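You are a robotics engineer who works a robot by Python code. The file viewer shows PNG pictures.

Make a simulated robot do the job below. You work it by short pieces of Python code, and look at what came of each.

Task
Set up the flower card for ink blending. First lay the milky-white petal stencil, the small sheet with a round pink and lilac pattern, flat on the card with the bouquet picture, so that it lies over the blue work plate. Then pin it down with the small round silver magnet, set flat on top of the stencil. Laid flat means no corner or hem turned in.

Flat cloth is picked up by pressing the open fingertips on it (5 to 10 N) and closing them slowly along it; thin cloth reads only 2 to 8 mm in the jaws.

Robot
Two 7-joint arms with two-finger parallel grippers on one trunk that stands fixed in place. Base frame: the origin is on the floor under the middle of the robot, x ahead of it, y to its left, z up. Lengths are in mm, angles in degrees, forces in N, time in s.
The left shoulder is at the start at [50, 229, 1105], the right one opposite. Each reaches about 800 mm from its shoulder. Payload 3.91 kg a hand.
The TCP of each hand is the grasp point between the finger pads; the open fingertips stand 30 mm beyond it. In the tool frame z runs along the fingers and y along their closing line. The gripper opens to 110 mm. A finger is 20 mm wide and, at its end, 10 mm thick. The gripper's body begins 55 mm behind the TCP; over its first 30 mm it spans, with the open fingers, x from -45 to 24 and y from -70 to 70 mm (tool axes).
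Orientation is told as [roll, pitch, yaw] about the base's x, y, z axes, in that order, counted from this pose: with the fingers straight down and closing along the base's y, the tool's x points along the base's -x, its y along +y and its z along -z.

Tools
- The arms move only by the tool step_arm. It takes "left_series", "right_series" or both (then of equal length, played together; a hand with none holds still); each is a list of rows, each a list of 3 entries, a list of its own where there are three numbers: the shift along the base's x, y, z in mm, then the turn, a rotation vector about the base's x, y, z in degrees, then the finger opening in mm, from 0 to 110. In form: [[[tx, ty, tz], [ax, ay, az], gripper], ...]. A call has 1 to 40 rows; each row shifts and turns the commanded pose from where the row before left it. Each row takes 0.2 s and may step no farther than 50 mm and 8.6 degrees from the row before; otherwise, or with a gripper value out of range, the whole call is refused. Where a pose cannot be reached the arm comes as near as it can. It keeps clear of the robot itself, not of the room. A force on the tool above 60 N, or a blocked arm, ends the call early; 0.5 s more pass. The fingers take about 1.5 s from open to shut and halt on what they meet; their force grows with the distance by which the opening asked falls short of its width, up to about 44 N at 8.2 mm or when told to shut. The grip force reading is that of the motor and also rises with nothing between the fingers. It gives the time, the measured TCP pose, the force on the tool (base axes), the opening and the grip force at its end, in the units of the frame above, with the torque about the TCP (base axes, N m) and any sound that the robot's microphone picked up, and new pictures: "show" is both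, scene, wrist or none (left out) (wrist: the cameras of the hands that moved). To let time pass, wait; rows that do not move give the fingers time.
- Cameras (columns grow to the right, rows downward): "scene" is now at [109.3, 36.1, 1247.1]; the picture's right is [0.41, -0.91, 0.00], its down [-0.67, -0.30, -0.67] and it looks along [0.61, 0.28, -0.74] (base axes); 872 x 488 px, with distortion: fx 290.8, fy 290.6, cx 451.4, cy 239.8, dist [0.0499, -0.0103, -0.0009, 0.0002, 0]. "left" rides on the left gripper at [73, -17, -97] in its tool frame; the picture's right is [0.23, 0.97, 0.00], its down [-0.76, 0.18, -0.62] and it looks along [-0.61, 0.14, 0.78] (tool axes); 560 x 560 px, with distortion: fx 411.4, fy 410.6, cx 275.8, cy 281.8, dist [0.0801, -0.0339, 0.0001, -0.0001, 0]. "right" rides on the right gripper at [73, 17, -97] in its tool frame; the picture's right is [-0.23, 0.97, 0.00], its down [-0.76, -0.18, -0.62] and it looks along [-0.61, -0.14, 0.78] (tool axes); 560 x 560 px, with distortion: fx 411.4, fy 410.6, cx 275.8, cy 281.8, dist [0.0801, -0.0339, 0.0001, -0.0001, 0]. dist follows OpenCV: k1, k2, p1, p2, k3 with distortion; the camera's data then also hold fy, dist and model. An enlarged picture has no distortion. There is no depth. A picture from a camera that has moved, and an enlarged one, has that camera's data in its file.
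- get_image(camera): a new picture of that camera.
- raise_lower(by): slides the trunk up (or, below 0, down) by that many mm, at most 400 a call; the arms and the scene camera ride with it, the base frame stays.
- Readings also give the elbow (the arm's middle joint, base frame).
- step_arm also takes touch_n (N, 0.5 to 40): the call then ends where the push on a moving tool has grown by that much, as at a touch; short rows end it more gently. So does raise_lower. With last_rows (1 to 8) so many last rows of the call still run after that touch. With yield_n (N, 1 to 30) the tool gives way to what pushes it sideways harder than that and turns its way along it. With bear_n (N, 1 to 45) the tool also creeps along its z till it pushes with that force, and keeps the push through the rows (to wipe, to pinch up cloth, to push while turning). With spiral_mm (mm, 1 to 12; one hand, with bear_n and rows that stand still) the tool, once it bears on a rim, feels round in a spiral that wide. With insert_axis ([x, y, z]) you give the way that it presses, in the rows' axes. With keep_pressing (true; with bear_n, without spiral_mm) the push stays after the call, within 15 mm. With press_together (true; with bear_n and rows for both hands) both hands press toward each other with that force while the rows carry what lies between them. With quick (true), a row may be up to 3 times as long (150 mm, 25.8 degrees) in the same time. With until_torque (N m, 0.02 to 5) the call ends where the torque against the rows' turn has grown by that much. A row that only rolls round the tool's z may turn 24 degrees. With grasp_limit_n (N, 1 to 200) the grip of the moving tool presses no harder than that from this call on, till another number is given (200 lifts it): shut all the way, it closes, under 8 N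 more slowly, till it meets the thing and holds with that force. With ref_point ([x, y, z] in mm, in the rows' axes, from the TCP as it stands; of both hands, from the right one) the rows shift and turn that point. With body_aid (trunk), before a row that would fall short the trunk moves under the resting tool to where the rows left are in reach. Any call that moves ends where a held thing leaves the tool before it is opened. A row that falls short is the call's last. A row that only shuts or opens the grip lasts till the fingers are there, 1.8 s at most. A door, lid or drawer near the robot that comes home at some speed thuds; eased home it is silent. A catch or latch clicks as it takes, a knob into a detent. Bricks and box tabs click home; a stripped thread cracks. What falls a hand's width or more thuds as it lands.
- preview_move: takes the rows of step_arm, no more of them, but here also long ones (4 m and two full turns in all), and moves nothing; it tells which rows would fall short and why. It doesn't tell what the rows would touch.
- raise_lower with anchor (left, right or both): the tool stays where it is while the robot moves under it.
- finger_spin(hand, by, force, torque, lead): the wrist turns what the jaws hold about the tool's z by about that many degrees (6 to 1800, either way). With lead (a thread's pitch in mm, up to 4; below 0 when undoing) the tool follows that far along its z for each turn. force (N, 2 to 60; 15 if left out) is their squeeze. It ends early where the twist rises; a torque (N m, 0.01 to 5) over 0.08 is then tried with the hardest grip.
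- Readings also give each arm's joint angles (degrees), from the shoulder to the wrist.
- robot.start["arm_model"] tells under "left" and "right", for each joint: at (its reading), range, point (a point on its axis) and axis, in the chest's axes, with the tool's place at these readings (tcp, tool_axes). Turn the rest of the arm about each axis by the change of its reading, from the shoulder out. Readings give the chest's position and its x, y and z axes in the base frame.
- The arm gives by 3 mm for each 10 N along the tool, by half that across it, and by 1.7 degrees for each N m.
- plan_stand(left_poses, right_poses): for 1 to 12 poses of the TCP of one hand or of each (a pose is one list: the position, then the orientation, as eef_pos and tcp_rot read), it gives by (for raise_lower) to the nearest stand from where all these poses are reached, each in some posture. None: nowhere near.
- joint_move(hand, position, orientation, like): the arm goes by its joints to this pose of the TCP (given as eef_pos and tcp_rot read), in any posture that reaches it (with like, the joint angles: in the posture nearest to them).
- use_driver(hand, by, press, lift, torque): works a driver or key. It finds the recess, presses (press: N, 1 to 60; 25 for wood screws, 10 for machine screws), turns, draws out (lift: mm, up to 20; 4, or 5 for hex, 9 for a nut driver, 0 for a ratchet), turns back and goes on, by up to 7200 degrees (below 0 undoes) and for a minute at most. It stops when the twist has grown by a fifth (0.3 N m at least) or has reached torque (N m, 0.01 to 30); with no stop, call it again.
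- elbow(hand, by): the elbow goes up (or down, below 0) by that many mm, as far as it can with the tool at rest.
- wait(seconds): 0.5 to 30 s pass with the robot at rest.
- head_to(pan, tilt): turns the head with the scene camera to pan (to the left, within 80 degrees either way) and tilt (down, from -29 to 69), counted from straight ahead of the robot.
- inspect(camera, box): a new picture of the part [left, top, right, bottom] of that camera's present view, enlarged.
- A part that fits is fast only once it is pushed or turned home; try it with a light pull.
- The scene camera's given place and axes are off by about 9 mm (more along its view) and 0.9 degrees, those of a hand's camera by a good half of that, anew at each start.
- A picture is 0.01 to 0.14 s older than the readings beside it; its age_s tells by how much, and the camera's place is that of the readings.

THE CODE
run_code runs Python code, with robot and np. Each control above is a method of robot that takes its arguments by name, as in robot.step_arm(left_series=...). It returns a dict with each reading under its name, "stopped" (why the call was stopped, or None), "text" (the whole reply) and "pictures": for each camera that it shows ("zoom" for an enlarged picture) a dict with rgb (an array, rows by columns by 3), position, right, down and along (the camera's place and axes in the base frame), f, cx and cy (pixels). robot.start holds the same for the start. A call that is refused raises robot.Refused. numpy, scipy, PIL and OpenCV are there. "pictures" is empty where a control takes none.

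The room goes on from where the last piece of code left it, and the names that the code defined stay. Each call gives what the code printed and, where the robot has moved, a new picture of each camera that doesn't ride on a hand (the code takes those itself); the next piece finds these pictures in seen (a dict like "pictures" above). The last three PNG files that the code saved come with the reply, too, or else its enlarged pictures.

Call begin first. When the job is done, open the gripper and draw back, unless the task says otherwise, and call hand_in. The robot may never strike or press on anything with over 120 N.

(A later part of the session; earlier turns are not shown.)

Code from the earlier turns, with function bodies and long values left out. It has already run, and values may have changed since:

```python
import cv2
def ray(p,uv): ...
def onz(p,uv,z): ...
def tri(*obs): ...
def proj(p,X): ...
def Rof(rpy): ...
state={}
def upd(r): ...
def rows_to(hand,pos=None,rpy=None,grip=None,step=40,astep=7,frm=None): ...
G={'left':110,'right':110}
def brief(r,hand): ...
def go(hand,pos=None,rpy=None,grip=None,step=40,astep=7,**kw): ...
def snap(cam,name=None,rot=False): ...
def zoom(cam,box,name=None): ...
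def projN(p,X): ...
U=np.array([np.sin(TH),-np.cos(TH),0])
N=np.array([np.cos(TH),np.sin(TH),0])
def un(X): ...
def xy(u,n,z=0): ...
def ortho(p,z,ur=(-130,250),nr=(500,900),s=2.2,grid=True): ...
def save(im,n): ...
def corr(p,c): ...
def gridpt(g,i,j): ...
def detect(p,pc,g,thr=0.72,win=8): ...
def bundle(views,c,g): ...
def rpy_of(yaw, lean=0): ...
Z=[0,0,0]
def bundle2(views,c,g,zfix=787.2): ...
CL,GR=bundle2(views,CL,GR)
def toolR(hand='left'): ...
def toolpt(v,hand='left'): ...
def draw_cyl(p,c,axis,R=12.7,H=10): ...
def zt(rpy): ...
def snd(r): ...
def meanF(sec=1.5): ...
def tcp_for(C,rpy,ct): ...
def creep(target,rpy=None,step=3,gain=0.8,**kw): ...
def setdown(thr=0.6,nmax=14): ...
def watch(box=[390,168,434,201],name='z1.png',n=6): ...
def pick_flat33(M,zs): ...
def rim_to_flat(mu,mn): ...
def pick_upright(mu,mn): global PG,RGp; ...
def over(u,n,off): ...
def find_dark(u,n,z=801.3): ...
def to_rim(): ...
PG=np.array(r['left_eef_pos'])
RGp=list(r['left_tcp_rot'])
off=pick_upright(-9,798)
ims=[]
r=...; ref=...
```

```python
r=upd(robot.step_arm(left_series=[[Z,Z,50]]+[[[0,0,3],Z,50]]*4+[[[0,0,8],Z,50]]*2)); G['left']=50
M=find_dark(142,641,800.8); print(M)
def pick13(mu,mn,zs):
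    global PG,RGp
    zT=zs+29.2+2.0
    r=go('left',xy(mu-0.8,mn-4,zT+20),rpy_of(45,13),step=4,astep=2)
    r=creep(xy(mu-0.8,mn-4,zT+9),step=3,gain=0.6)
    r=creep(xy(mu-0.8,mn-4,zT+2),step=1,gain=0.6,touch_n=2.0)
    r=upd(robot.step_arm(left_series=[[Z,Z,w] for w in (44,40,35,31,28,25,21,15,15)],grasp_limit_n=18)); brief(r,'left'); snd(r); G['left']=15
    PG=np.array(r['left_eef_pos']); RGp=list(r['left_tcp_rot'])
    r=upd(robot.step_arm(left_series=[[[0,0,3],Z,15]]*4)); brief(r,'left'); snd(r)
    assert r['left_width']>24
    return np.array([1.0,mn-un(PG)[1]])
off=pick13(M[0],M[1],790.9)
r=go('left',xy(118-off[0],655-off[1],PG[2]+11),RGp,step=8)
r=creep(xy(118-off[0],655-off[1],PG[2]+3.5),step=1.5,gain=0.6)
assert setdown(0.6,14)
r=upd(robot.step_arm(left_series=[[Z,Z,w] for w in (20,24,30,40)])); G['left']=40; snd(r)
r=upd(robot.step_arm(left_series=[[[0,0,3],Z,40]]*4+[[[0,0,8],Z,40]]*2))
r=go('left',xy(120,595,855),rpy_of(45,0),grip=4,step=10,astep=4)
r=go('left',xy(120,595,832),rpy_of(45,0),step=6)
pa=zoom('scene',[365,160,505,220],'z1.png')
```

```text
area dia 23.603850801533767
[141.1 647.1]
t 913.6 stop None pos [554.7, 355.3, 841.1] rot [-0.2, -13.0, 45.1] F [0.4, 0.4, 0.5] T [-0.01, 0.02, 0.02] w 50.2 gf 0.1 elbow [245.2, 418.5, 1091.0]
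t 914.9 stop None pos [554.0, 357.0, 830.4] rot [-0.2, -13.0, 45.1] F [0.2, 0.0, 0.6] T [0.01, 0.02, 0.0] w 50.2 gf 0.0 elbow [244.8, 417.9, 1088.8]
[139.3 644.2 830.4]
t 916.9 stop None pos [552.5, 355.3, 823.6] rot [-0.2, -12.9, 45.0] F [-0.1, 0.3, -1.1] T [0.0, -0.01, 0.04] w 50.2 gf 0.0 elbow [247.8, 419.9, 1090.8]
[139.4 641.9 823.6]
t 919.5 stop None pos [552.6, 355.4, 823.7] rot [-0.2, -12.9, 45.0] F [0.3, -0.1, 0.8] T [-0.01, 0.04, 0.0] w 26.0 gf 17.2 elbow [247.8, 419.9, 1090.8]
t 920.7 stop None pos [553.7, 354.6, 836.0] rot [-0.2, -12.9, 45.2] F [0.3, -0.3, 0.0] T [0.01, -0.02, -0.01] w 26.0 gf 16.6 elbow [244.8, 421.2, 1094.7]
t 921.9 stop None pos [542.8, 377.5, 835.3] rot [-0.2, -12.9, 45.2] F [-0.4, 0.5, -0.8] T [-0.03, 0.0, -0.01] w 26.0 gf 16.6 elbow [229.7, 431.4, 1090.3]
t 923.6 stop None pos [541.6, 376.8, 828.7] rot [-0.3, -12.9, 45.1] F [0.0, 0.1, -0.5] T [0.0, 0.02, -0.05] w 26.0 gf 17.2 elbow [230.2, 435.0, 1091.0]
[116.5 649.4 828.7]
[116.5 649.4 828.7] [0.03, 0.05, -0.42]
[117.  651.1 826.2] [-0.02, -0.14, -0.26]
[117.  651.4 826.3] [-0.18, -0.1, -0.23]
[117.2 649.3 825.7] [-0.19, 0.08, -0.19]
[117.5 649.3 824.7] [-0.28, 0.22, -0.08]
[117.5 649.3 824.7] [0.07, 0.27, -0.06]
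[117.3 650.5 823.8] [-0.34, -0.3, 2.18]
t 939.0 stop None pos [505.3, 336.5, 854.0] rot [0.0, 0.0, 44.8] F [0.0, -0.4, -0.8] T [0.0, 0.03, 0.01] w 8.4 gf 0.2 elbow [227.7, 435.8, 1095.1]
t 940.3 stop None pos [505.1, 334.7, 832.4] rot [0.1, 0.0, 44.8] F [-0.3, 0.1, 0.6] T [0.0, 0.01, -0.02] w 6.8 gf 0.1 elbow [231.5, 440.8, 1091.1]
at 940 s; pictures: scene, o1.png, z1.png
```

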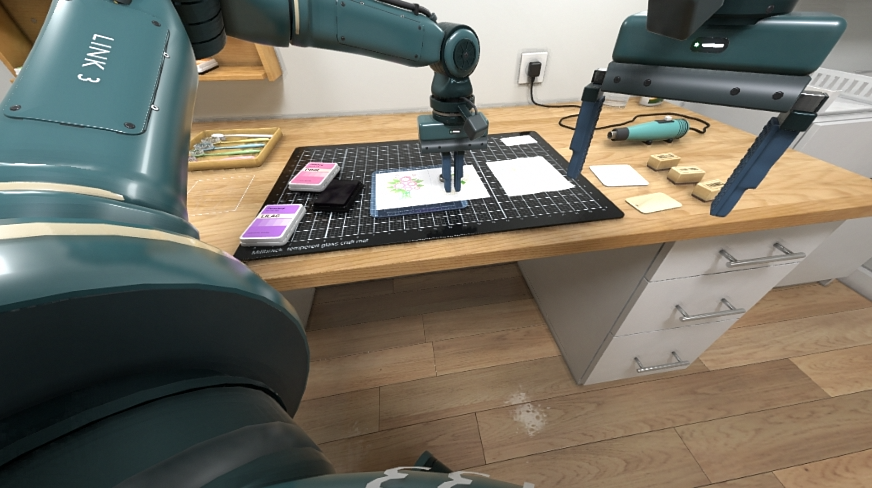

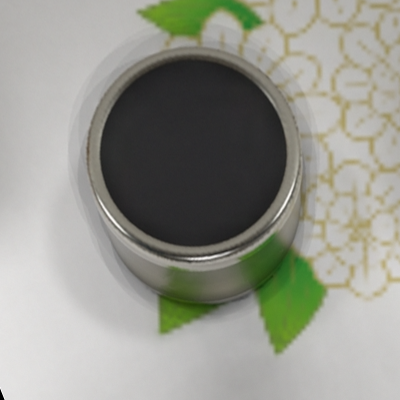

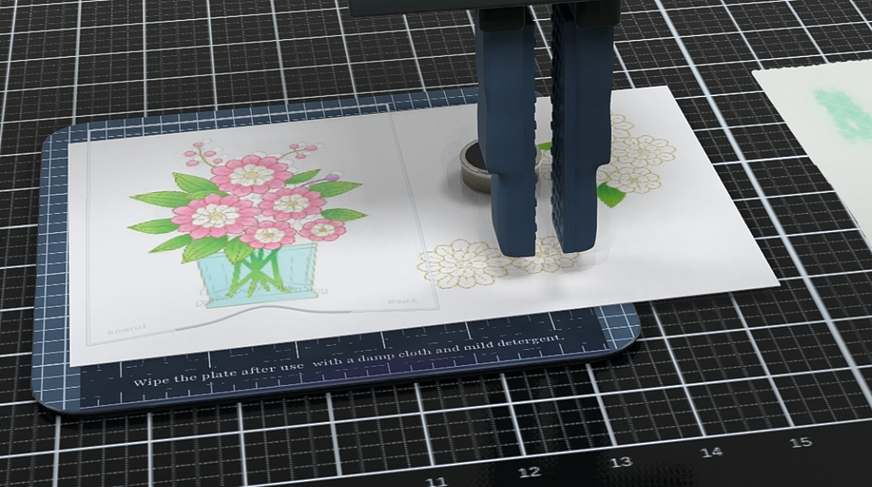

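```python
r=upd(robot.step_arm(left_series=[[[0,0,-0.7],Z,4]]*24,touch_n=2.0)); brief(r,'left')
pa=zoom('scene',[365,160,505,220],'z1.png')
r=upd(robot.step_arm(left_series=[[Z,Z,4]]*4+[[xy(0.5,0,0).tolist(),Z,4]]*12+[[Z,Z,4]]*2,bear_n=3)); brief(r,'left'); print(un(r['left_eef_pos']))
pb=zoom('scene',[365,160,505,220],'z2.png')
r=upd(robot.step_arm(left_series=[[[0,0,2],Z,4]]*4+[[[0,0,10],Z,4]]*3))
a=pa['rgb'].mean(2); b=pb['rgb'].mean(2)
save(np.stack([a,b,b],2).astype('u1'),'z3.png')
```

```text
t 944.8 stop stopped in row 20 (left hand): the force on the tool changed by as much as was asked; the commanded pose now lies on the row's line, as far along as the tool got pos [505.2, 334.7, 821.8] rot [0.1, 0.0, 44.8] F [0.0, 0.4, 0.2] T [0.05, 0.0, -0.01] w 3.2 gf 0.0 elbow [233.7, 436.9, 1082.2]
t 948.7 stop None pos [510.2, 329.9, 820.8] rot [0.1, -0.2, 44.9] F [0.0, 0.2, 3.9] T [-0.02, -0.01, -0.01] w 3.2 gf 0.1 elbow [236.0, 432.6, 1082.4]
[127.5 594.  820.8]
at 951 s; pictures: scene, z1.png, z2.png, z3.png
```

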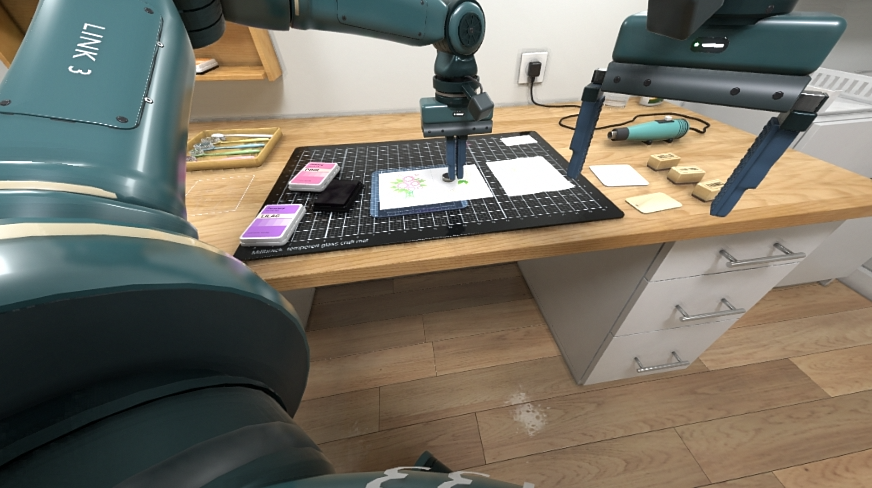

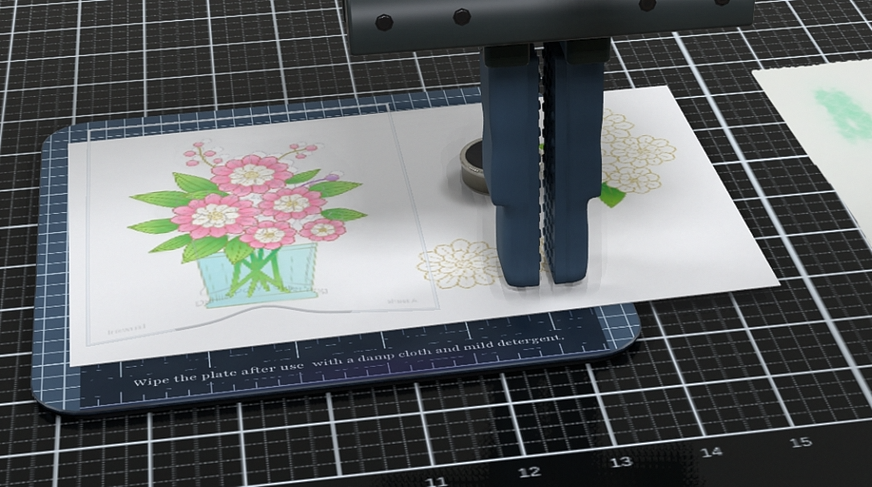

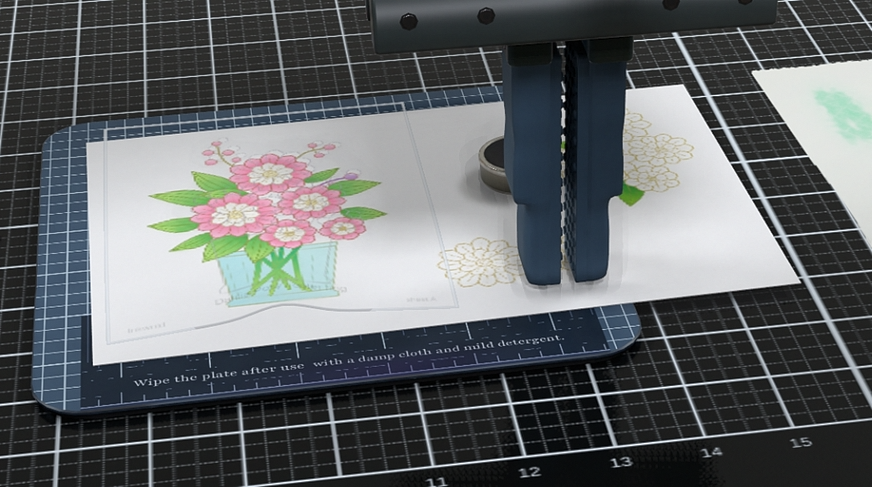

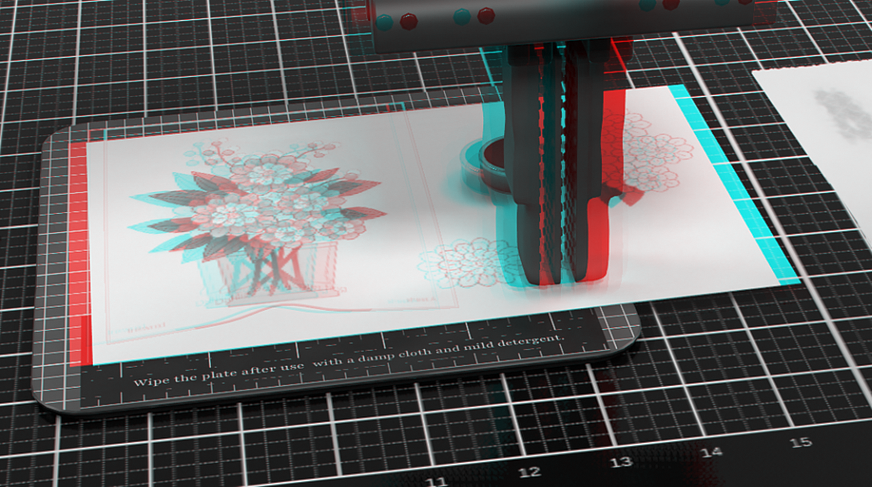

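```python
r=go('left',xy(124,650,860),rpy_of(45,13),grip=50,step=10,astep=4)
M=find_dark(125,655,800.8); print(M)
zT=790.9+31.2
r=go('left',xy(M[0]+5,M[1]-4,zT+20),rpy_of(45,13),step=4,astep=2)
r=creep(xy(M[0]+5,M[1]-4,zT+9),step=3,gain=0.6)
r=creep(xy(M[0]+5,M[1]-4,zT+2.5),step=1,gain=0.6,touch_n=2.0)
pa=zoom('scene',[365,160,505,220],'z1.png')
# gap of the right finger is about 18 mm, of the left about 6 mm: push to the right with the left finger
r=upd(robot.step_arm(left_series=[[xy(0.5,0,0).tolist(),Z,50]]*22,touch_n=0.7)); brief(r,'left'); print(un(r['left_eef_pos']))
print(meanF(1).round(2).tolist())
pb=zoom('scene',[365,160,505,220],'z2.png')
p=zoom('left',[130,100,410,380],'z3.png')
```

```text
t 952.2 stop None pos [547.7, 372.8, 860.9] rot [0.0, -13.0, 45.1] F [-0.2, 0.3, 0.0] T [-0.01, 0.01, -0.01] w 49.9 gf 0.1 elbow [234.9, 423.7, 1100.1]
area dia 23.729521458704678
[125.2 653.6]
t 953.6 stop None pos [552.1, 367.8, 841.6] rot [0.0, -13.1, 45.1] F [0.5, 0.2, 0.5] T [-0.01, 0.01, 0.03] w 49.9 gf 0.0 elbow [242.8, 425.0, 1094.7]
t 954.8 stop None pos [549.7, 368.9, 830.3] rot [0.0, -13.0, 45.1] F [0.2, 0.5, 0.0] T [-0.03, -0.03, 0.0] w 49.9 gf 0.0 elbow [242.8, 424.0, 1093.8]
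[127.8 649.5 830.3]
t 956.6 stop None pos [550.9, 365.3, 826.0] rot [0.0, -13.0, 45.1] F [0.7, -0.2, 0.6] T [0.01, -0.01, 0.0] w 49.9 gf 0.1 elbow [242.5, 421.7, 1088.3]
[131.2 647.9 826. ]
t 961.2 stop None pos [560.2, 357.8, 824.2] rot [0.0, -13.0, 45.1] F [-0.1, -0.1, 0.3] T [-0.01, -0.01, -0.01] w 49.9 gf 0.0 elbow [253.4, 414.3, 1090.1]
[143.1 649.1 824.2]
[-0.02, 0.15, 0.15]
at 962 s; pictures: scene, z1.png, z2.png, z3.png
```

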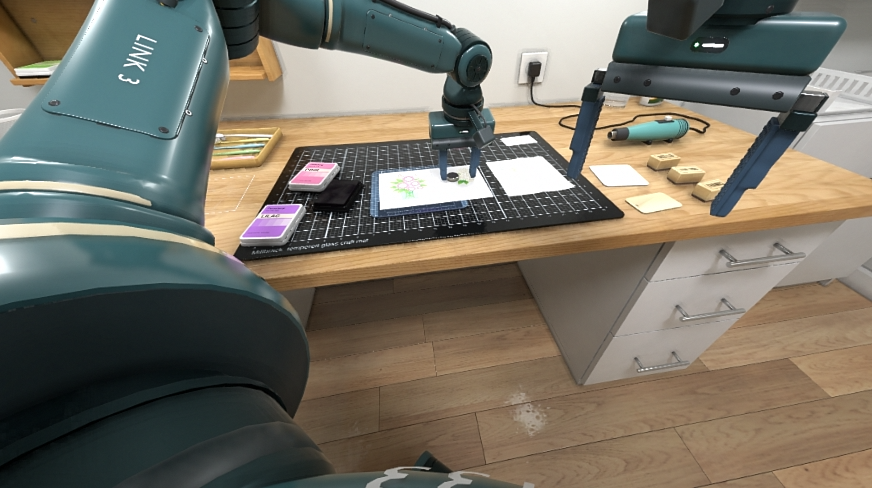

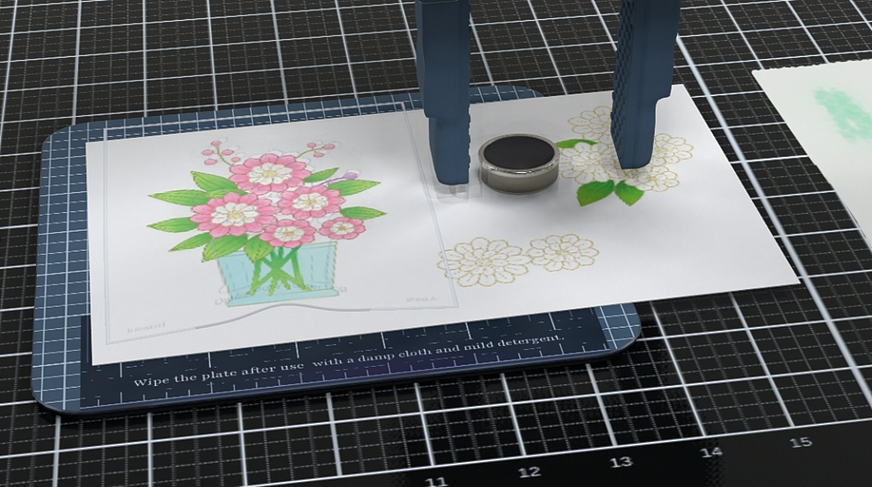

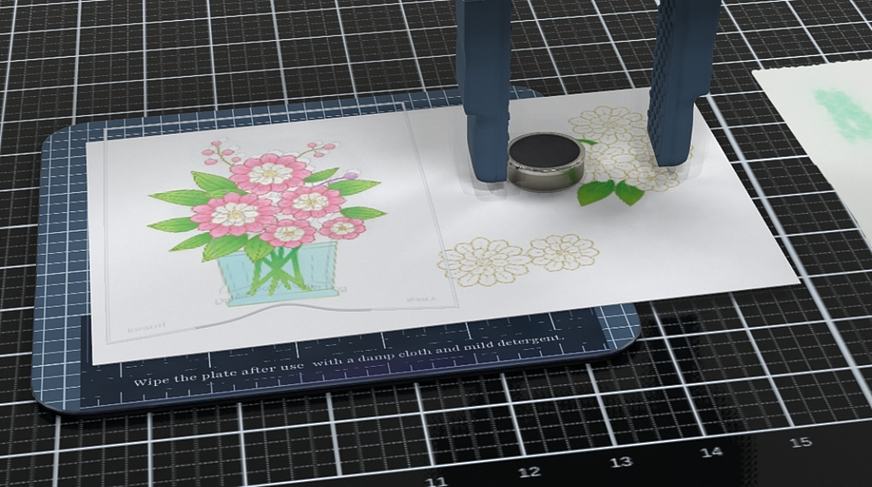

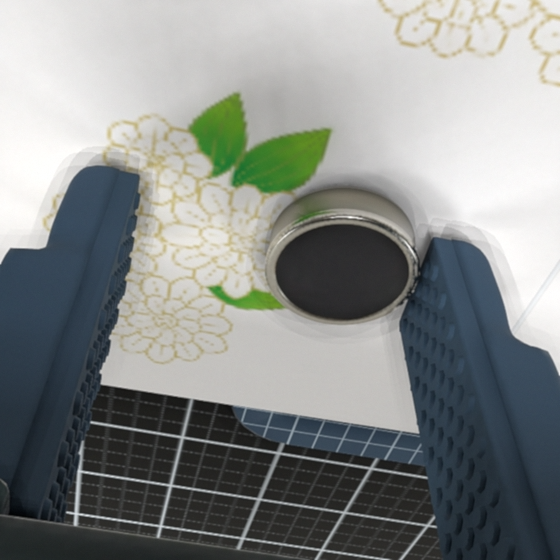

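```python
r=upd(robot.step_arm(left_series=[[xy(-1.5,0,0).tolist(),Z,50]]*2+[[[0,0,3],Z,50]]*4+[[[0,0,8],Z,50]]*3))
r=go('left',xy(200,640,880),rpy_of(45,5),grip=70,step=12,astep=4)
Zp=zoom('left',[60,0,480,360]); save(ortho(corr(Zp,CL),790.7,(110,260),(570,730),4.5),'o2.png')
r=go('left',xy(212,648,865),rpy_of(-45,0),grip=2,step=10,astep=7); print(r['left_joint angles'])
print(robot.preview_move(left_series=rows_to('left',xy(212,648,818),rpy_of(-45,0),step=10))['text'])
```

```text
t 966.1 stop None pos [594.2, 311.8, 879.6] rot [-0.1, -5.0, 44.8] F [-0.5, -1.2, -0.3] T [-0.04, 0.0, -0.02] w 69.9 gf 0.1 elbow [294.8, 383.0, 1059.9]
t 968.2 stop None pos [599.7, 309.1, 872.0] rot [1.1, -2.9, -3.5] F [-0.1, 0.3, 0.6] T [-0.03, -0.01, 0.0] w 38.0 gf 0.1 elbow [302.8, 387.4, 1045.2]
[-66.2, 146.7, 64.7, 55.8, 111.0, -89.2, 14.9]
left hand would fall short: row 2, 4, 6 (row 2: joint 1, 2 at its end (1 is at the shoulder); short by 10.0 mm and 7.0 degrees; another posture of the arm reaches the last pose; with body_aid the robot looks for a place from which the rows are in reach)
at 968 s; pictures: scene, o2.png
```

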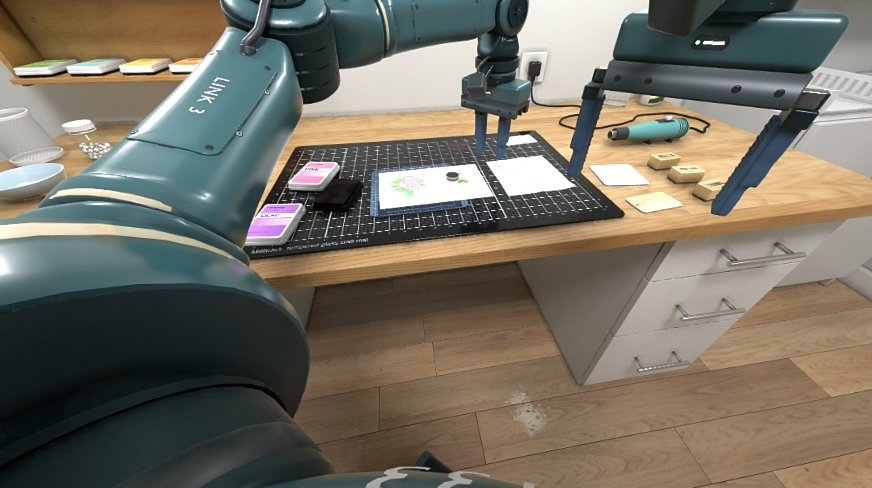

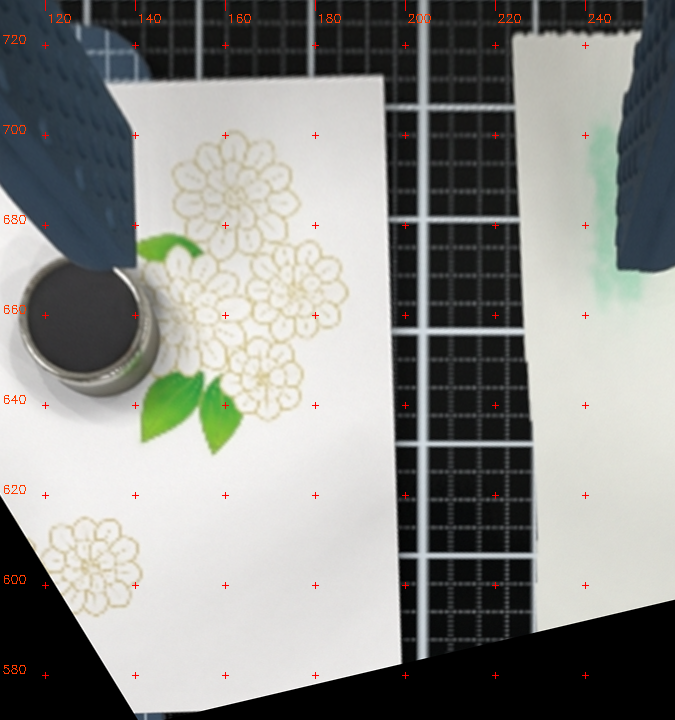

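```python
import inspect as _i
r=go('left',xy(170,630,885),rpy_of(10,5),grip=50,step=12,astep=5)
r=go('left',xy(120,630,885),rpy_of(45,13),grip=50,step=12,astep=5)
print(r['text'][-900:])
print(un(state['left_eef_pos']))
Lk=snap('left','l.png')
save(ortho(corr(Lk,CL),791.2,(-60,230),(540,760),3.4),'o1.png')
```

```text
t 970.9 stop None pos [563.9, 324.7, 884.2] rot [-0.2, -4.8, 10.4] F [-0.5, 0.0, 0.0] T [-0.02, -0.01, 0.03] w 50.2 gf 0.0 elbow [267.0, 421.8, 1056.6]
t 973.0 stop None pos [531.8, 362.2, 885.6] rot [0.3, -13.0, 44.6] F [0.0, -0.2, -0.3] T [-0.03, 0.0, -0.04] w 50.2 gf 0.1 elbow [228.2, 451.2, 1066.4]
t: 973.0
left_eef_pos: [531.8, 362.2, 885.6]
left_tcp_rot: [0.3, -13.0, 44.6]
left_force: [0.0, -0.2, -0.3]
left_ft_torque: [-0.03, 0.0, -0.04]
left_width: 50.2
left_finger_force: 0.1
left_joint angles: [-52.9, 130.7, 56.9, 84.1, 100.9, -85.7, 72.9]
left_elbow: [228.2, 451.2, 1066.4]
right_eef_pos: [414.0, 50.8, 968.9]
right_tcp_rot: [0.1, 0.0, 0.0]
right_force: [-0.3, 0.0, 0.0]
right_ft_torque: [0.02, 0.01, 0.0]
right_width: 110.0
right_finger_force: 0.1
right_joint angles: [112.3, 2.9, -78.7, 76.0, -70.6, 106.5, -101.9]
right_elbow: [333.6, -224.4, 1065.4]
left joints allow a turn about the tool's z of: [240.0, -100.0]
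trunk travel left (down, up): [-165.0, 338.0]
chest position: [-0.6, 0.9, 945.1]
chest axes: [[1.0, 0.0, -0.0001], [0.0, 1.0, 0.0001], [0.0001, -0.0001, 1.0]]
head pan, tilt: [35.0, 40.1]
[119.9 632.2 885.6]
at 973 s; pictures: scene, l.png, o1.png
```

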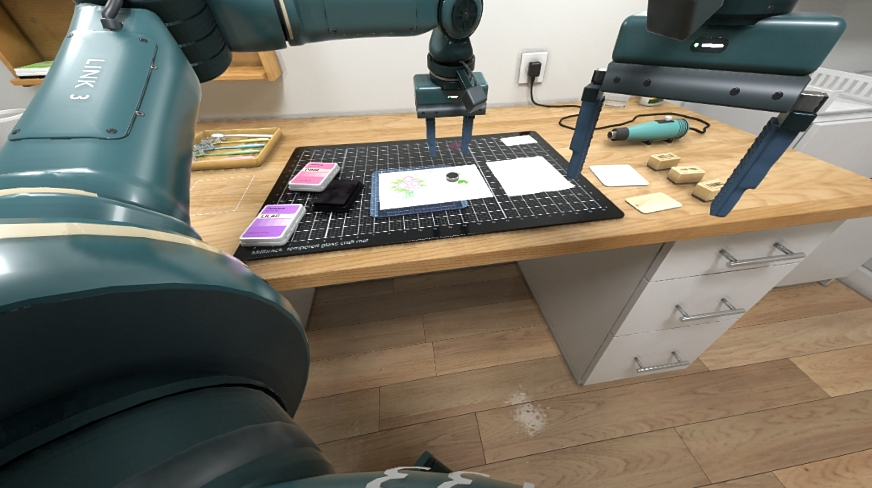

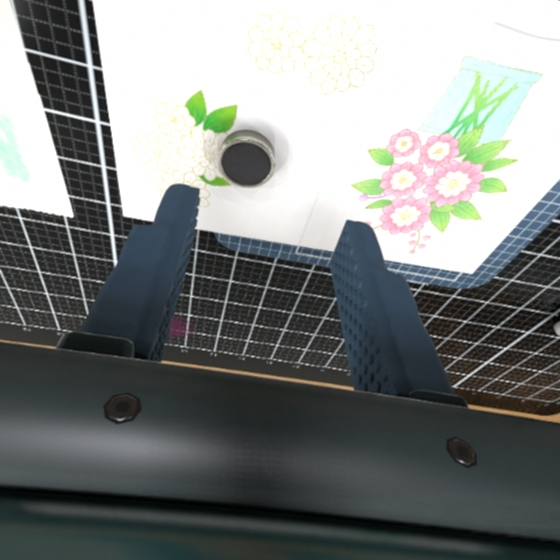

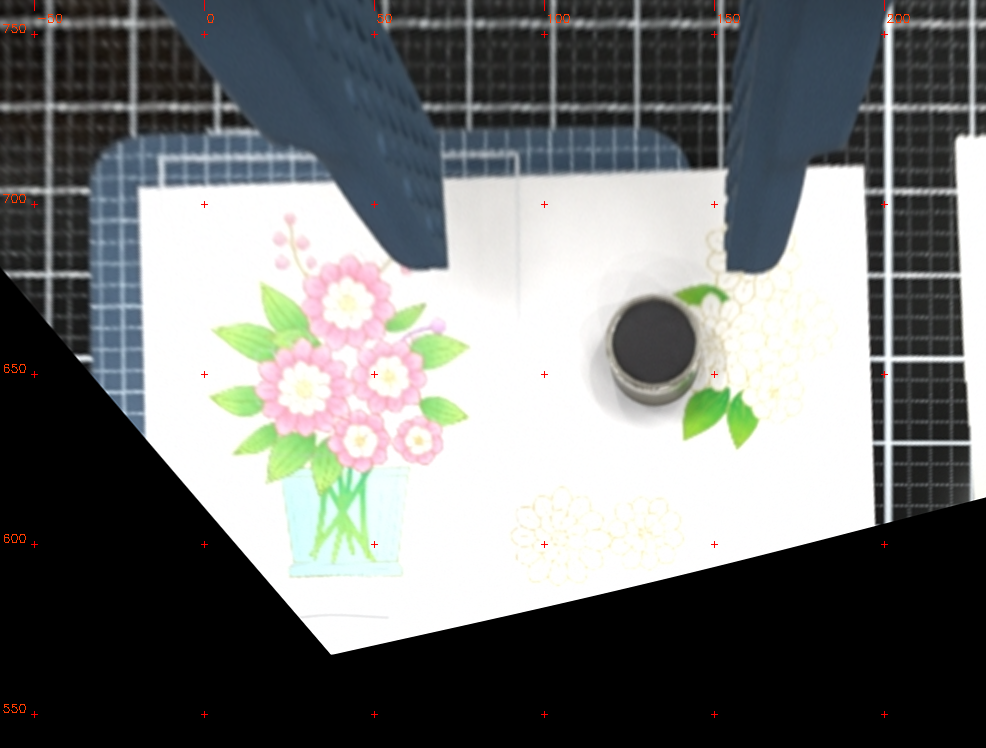

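```python
r=go('left',xy(131,650,848),rpy_of(45,13),grip=50,step=6,astep=4)
M=find_dark(131,654,800.8); print(M, un(state['left_eef_pos']))
```

```text
t 975.0 stop None pos [553.2, 366.1, 847.6] rot [-0.3, -12.8, 45.2] F [-0.1, -1.1, -0.2] T [0.0, -0.02, -0.03] w 50.2 gf 0.0 elbow [244.4, 442.4, 1058.7]
area dia 23.396017567714406
[132.8 651.6] [132.3 650.  847.6]
at 975 s; pictures: scene, o1.png
```

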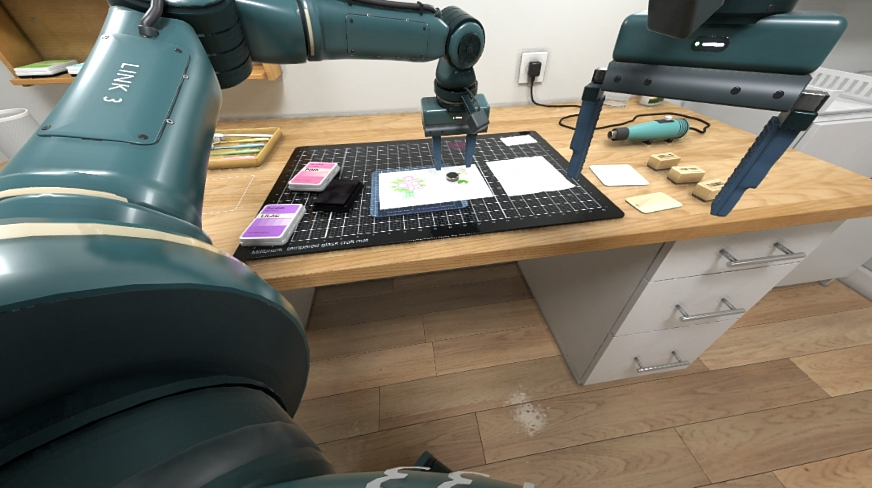

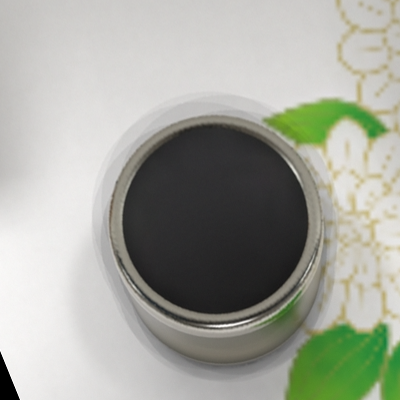

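```python
off=pick13(M[0],M[1],790.9); print(off,un(PG))
over(44,620,off)
ok=setdown(0.6,18); print(ok)
```

```text
t 975.8 stop None pos [550.9, 363.8, 842.6] rot [0.2, -12.9, 44.6] F [0.2, -0.1, -0.9] T [-0.01, 0.02, -0.03] w 50.2 gf 0.0 elbow [242.4, 443.2, 1056.8]
t 977.0 stop None pos [551.3, 364.4, 830.8] rot [0.2, -12.9, 44.6] F [-0.4, -0.5, 0.7] T [0.02, -0.03, -0.02] w 50.2 gf 0.1 elbow [241.6, 442.7, 1052.8]
[132.2 647.5 830.8]
t 979.0 stop None pos [550.6, 364.2, 821.4] rot [0.2, -12.8, 44.6] F [-0.5, -0.3, 0.8] T [-0.03, 0.0, 0.0] w 50.2 gf 0.0 elbow [245.9, 443.0, 1055.0]
[131.8 646.9 821.4]
t 981.8 stop None pos [550.3, 363.8, 821.4] rot [0.2, -13.3, 45.1] F [1.4, -0.1, -0.6] T [0.03, -0.02, 0.0] w 26.0 gf 15.8 elbow [246.1, 444.8, 1054.4]
t 983.0 stop None pos [550.5, 365.6, 834.9] rot [0.2, -13.3, 45.1] F [0.2, -0.1, -0.4] T [0.02, 0.01, 0.0] w 26.0 gf 15.0 elbow [243.4, 442.3, 1058.7]
[1.  5.2] [131.9 646.4 821.4]
t 984.9 stop None pos [465.3, 403.8, 847.6] rot [0.0, -13.0, 45.0] F [-0.4, -0.5, 0.2] T [0.01, -0.02, -0.01] w 26.0 gf 15.1 elbow [164.6, 499.7, 1045.5]
t 986.1 stop None pos [466.3, 403.9, 834.7] rot [0.1, -13.0, 45.0] F [0.2, 0.7, 0.9] T [0.0, 0.0, -0.01] w 26.0 gf 15.5 elbow [166.4, 502.8, 1039.2]
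[ 44.1 615.3 834.7]
t 987.4 stop None pos [465.0, 404.0, 829.3] rot [0.1, -13.0, 45.0] F [-0.2, -0.1, -0.7] T [-0.03, -0.02, -0.03] w 26.0 gf 14.5 elbow [166.1, 503.1, 1040.7]
[ 43.1 614.5 829.3]
[ 43.6 613.9 828.2] [-0.08, -0.04, -0.04]
[ 43.6 613.9 828.2] [-0.22, -0.05, -0.16]
[ 41.7 615.  827.6] [0.22, -0.17, -0.37]
[ 41.7 615.  827.7] [-0.15, 0.1, -0.37]
[ 43.8 615.  826.4] [-0.07, -0.14, -0.15]
[ 44.1 614.9 825.6] [0.01, 0.13, -0.04]
[ 44.2 615.  825.6] [-0.18, -0.04, 0.02]
[ 44.1 614.9 825.6] [-0.21, -0.03, 0.0]
[ 43.1 616.  823.9] [0.02, 0.02, -0.19]
[ 42.9 615.  823.1] [0.11, -0.04, -0.04]
[ 42.9 615.1 823.3] [-0.22, 0.16, -0.24]
[ 43.3 613.8 824.8] [-0.13, 0.3, 0.3]
[ 43.3 613.8 824.5] [0.12, 0.06, 2.11]
True
at 1008 s; pictures: scene
```

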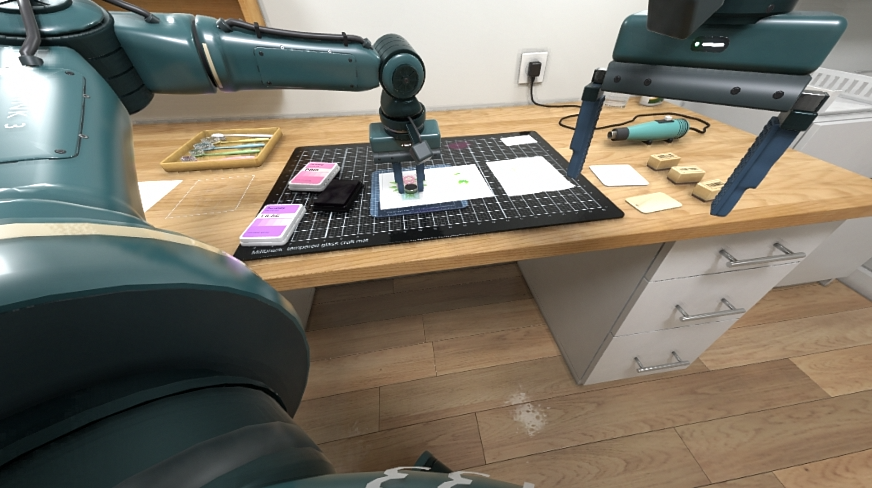

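```python
r=upd(robot.step_arm(left_series=[[Z,Z,w] for w in (20,24,30,34,40,46,50,50)])); snd(r); G['left']=50
r=upd(robot.step_arm(left_series=[[[0,0,4],Z,50]]*6)); snd(r)
M=find_dark(44,620,801.3); print(M)
r=go('left',xy(100,630,880),rpy_of(45,13),step=10)
zoom('scene',[365,160,505,222],'z1.png')
```

```text
area dia 23.31125605409091
[ 50.6 619.1]
t 1013.4 stop None pos [517.6, 374.8, 880.0] rot [0.1, -13.1, 45.0] F [0.6, -0.1, 0.8] T [0.02, -0.04, -0.01] w 49.4 gf 0.0 elbow [213.9, 463.7, 1074.7]
at 1013 s; pictures: scene, o1.png, z1.png
```

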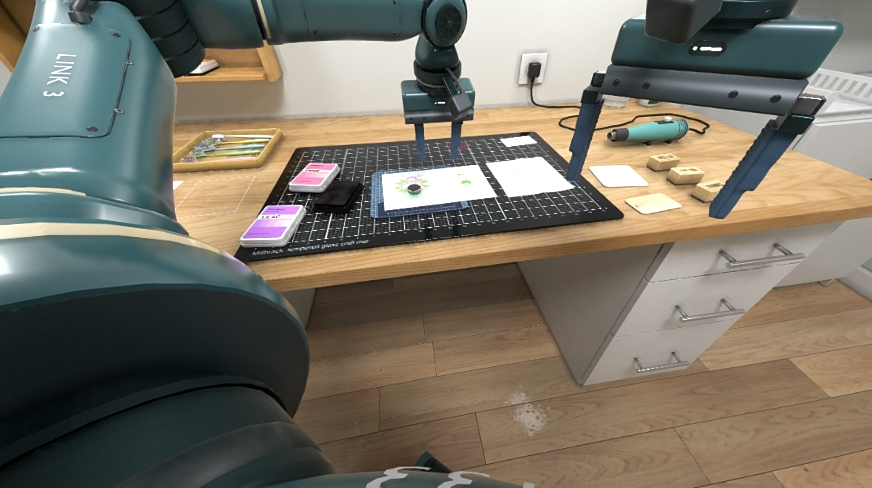

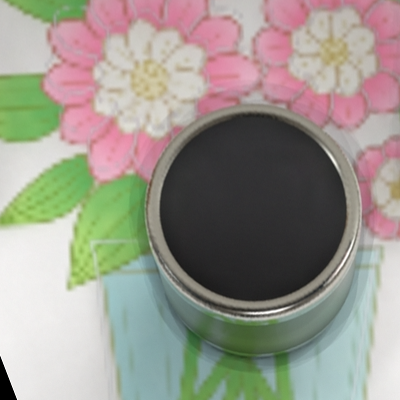

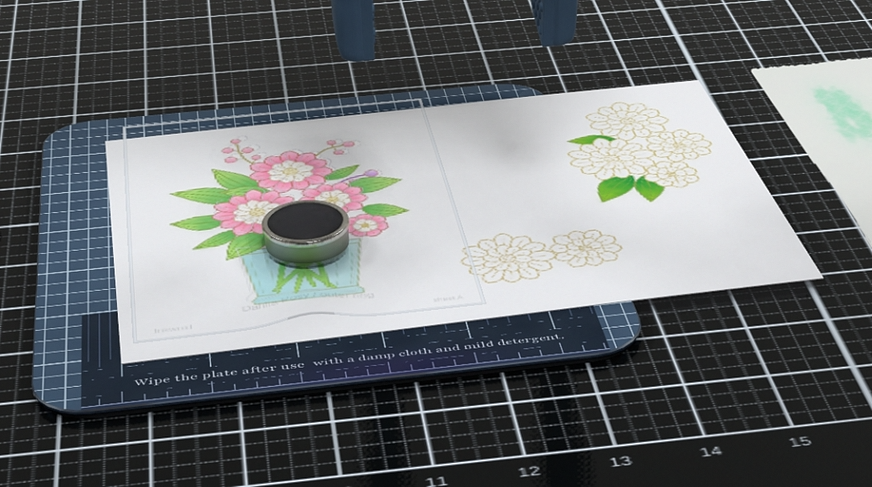

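```python
r=go('left',xy(184,622,850),rpy_of(45,8),grip=2,step=10)
print(r['text'][-600:] if 'short' in r['text'] else '')
r=creep(xy(184,622,828),step=3,gain=0.6)
p0=zoom('scene',[365,160,505,222],'z0.png')
print(meanF(1.0))
for k in range(16):
    r=upd(robot.step_arm(left_series=[[[0,0,-0.35],Z,2]]*2)); snd(r)
    F=meanF(1.0); print(un(state['left_eef_pos']),F.round(2).tolist())
    if F[2]>1.5: break
p1=zoom('scene',[365,160,505,222],'z1.png')
```

```text
t 1015.7 stop None pos [567.9, 308.8, 851.5] rot [0.0, -7.8, 44.7] F [0.7, 0.1, 1.0] T [0.01, 0.01, 0.0] w 4.5 gf 0.0 elbow [273.8, 405.4, 1066.9]

t 1017.8 stop None pos [571.2, 309.6, 826.1] rot [-0.1, -7.8, 44.7] F [0.7, -1.1, 0.3] T [-0.01, 0.02, -0.01] w 0.0 gf 34.5 elbow [279.2, 407.1, 1056.4]
[185.  622.8 826.1]
[-0.1 -0.1 -0.2]
[183.2 622.6 826.1] [-0.09, 0.21, 0.1]
[183.2 624.6 825.2] [-0.02, -0.05, -0.02]
[184.  624.  824.9] [0.35, 0.12, -0.32]
[183.9 624.  825. ] [0.0, -0.23, 0.03]
[183.6 624.3 824.6] [-0.21, -0.12, -0.08]
[183.4 622.6 823.4] [0.07, 0.1, 0.05]
[182.9 624.  823.4] [-0.3, -0.22, -0.04]
[182.9 624.  823.4] [-0.06, -0.05, 0.13]
[183.2 623.6 821.1] [0.03, 0.09, 0.18]
[183.9 623.5 821.4] [-0.06, 0.21, 0.0]
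[184.  623.4 821.4] [-0.13, -0.04, -0.06]
[183.1 622.9 819.6] [0.1, -0.02, 0.15]
[184.1 622.5 820. ] [-0.12, -0.07, 0.34]
[184.1 622.5 820. ] [0.28, -0.26, 0.3]
[184.2 622.5 819.7] [0.22, 0.08, 1.71]
at 1042 s; pictures: scene, z0.png, z1.png
```

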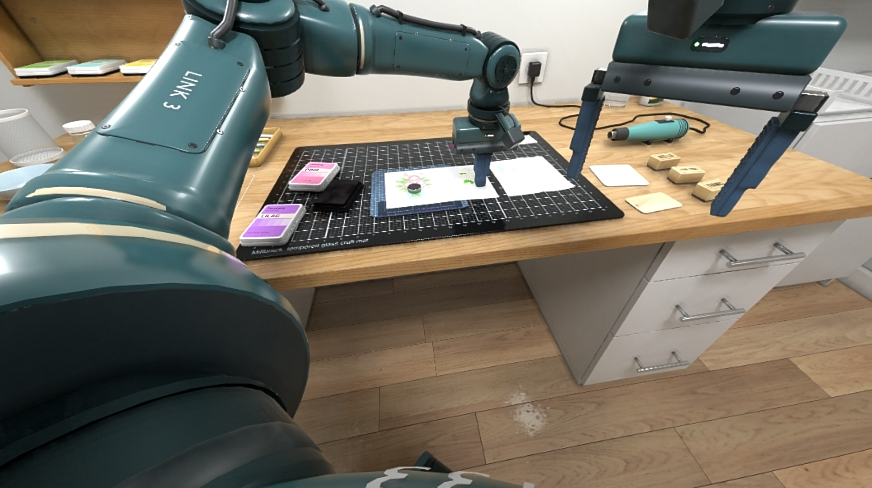

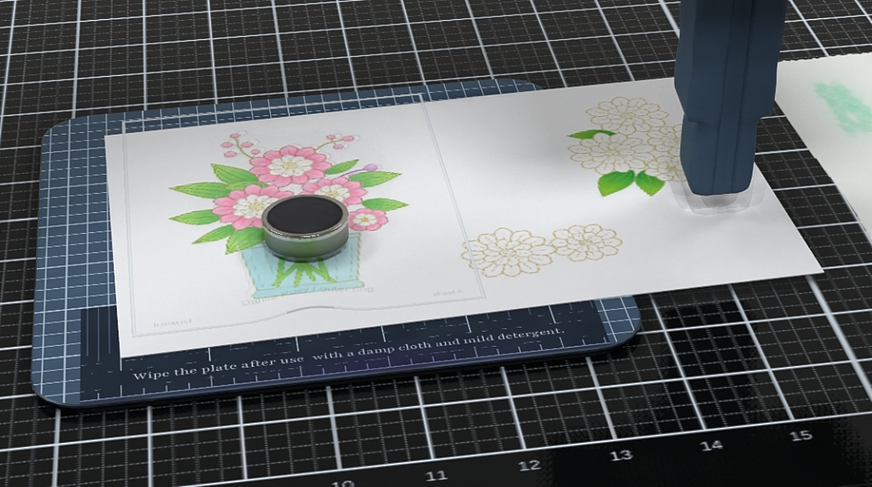

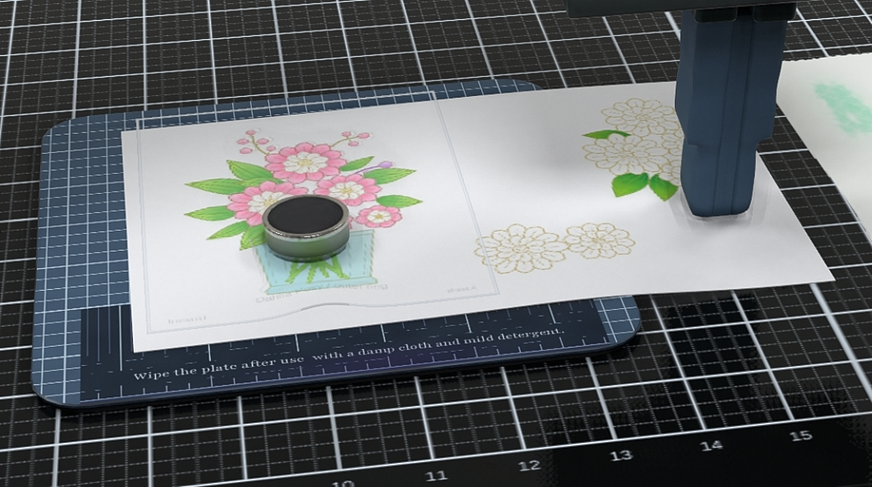

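```python
r=upd(robot.step_arm(left_series=[[[0,0,0.7],Z,2]]*8+[[[0,0,3],Z,2]]*4)); snd(r)
r=upd(robot.wait(seconds=1.5)); snd(r)
p2=zoom('scene',[365,160,505,222],'z2.png')
ims=[ortho(p,791,(-45,215),(535,735),3.4) for p in (p0,p1,p2)]
save(np.vstack([im[180:620,:] for im in ims]),'o1.png')
```

```text
at 1047 s; pictures: scene, z2.png, o1.png
```

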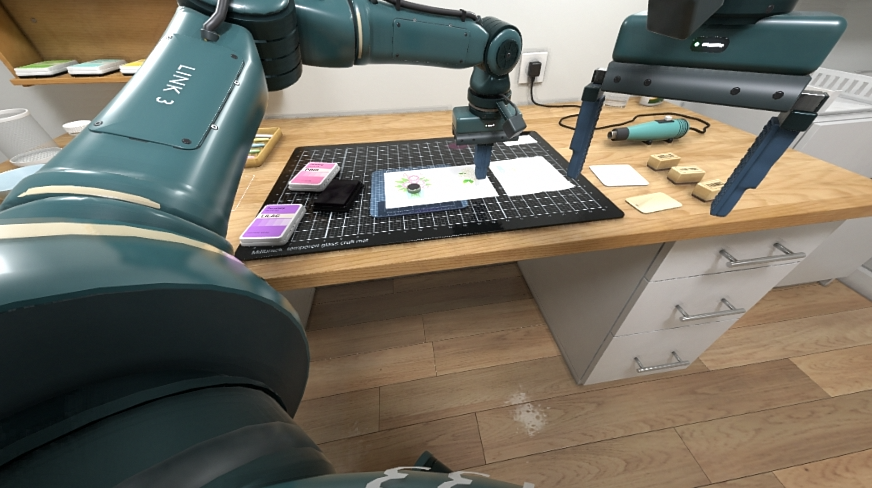

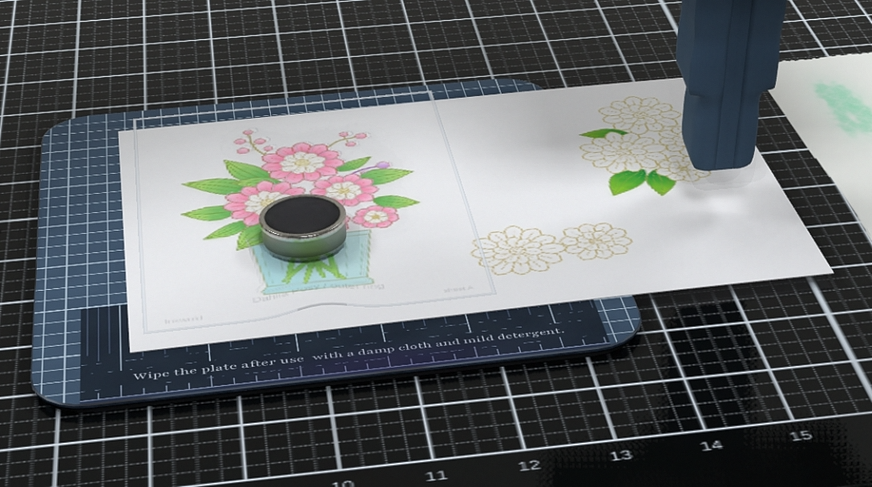

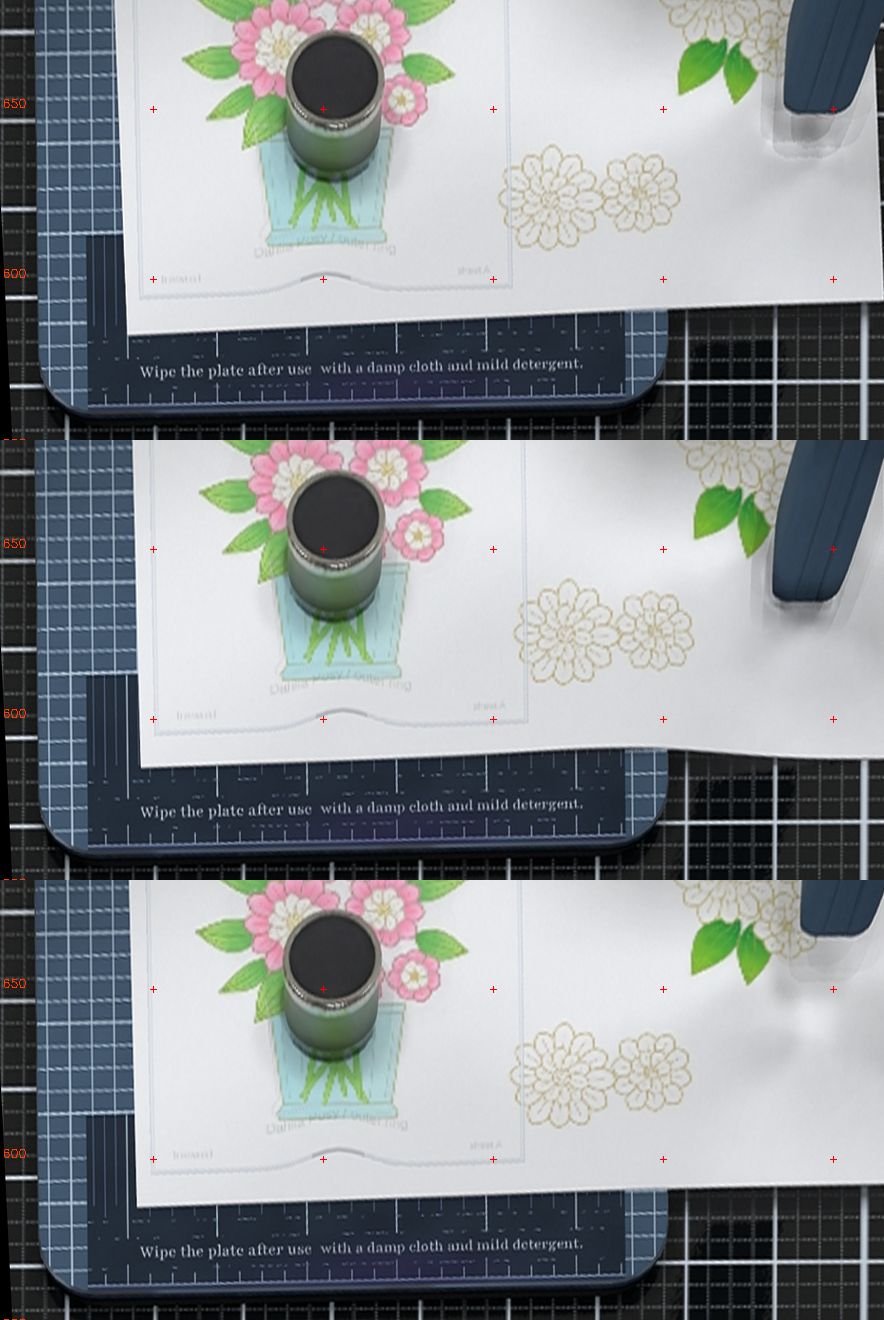

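```python
r=go('left',xy(122,597,838),rpy_of(45,0),grip=2,step=8,astep=2)
r=creep(xy(122,597,826),step=2,gain=0.6)
pa=zoom('scene',[365,160,505,222])
r=upd(robot.step_arm(left_series=[[[0,0,-0.6],Z,2]]*14,touch_n=1.5)); brief(r,'left')
pb=zoom('scene',[365,160,505,222])
d=(-0.5*U-0.15*N)
r=upd(robot.step_arm(left_series=[[Z,Z,2]]*3+[[d.tolist(),Z,2]]*10+[[Z,Z,2]]*3,bear_n=3)); brief(r,'left'); snd(r); print(un(r['left_eef_pos']))
pc=zoom('scene',[365,160,505,222])
r=upd(robot.step_arm(left_series=[[[0,0,0.7],Z,2]]*6+[[[0,0,3],Z,2]]*4)); snd(r)
pd=zoom('scene',[365,160,505,222])
ims=[ortho(p,791,(-45,215),(535,735),3.4) for p in (pa,pb,pc,pd)]
save(np.vstack([np.hstack([im[130:620,:620] for im in ims[:2]]),np.hstack([im[130:620,:620] for im in ims[2:]])]),'o1.png')
```

```text
t 1048.8 stop None pos [509.5, 336.4, 839.6] rot [0.2, -0.3, 45.2] F [-0.3, -0.9, 0.4] T [-0.02, 0.01, 0.0] w 0.0 gf 34.1 elbow [235.4, 452.6, 1057.3]
t 1050.7 stop None pos [508.8, 335.8, 822.7] rot [0.2, -0.3, 45.2] F [0.1, 0.4, -0.3] T [0.03, 0.05, -0.01] w 0.0 gf 34.4 elbow [234.7, 453.7, 1051.9]
[122.3 597.2 822.7]
t 1053.0 stop stopped in row 9 (left hand): the force on the tool changed by as much as was asked; the commanded pose now lies on the row's line, as far along as the tool got pos [508.5, 335.7, 820.9] rot [0.2, -0.3, 45.2] F [-0.4, -0.7, 0.9] T [-0.03, 0.0, 0.01] w 0.0 gf 34.6 elbow [237.9, 449.2, 1063.7]
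t 1056.3 stop None pos [502.4, 338.7, 820.1] rot [0.1, -0.3, 45.2] F [0.5, 0.1, 2.4] T [-0.01, -0.01, -0.01] w 0.0 gf 33.2 elbow [229.5, 449.0, 1058.2]
[115.8 594.7 820.1]
at 1059 s; pictures: scene, o1.png
```

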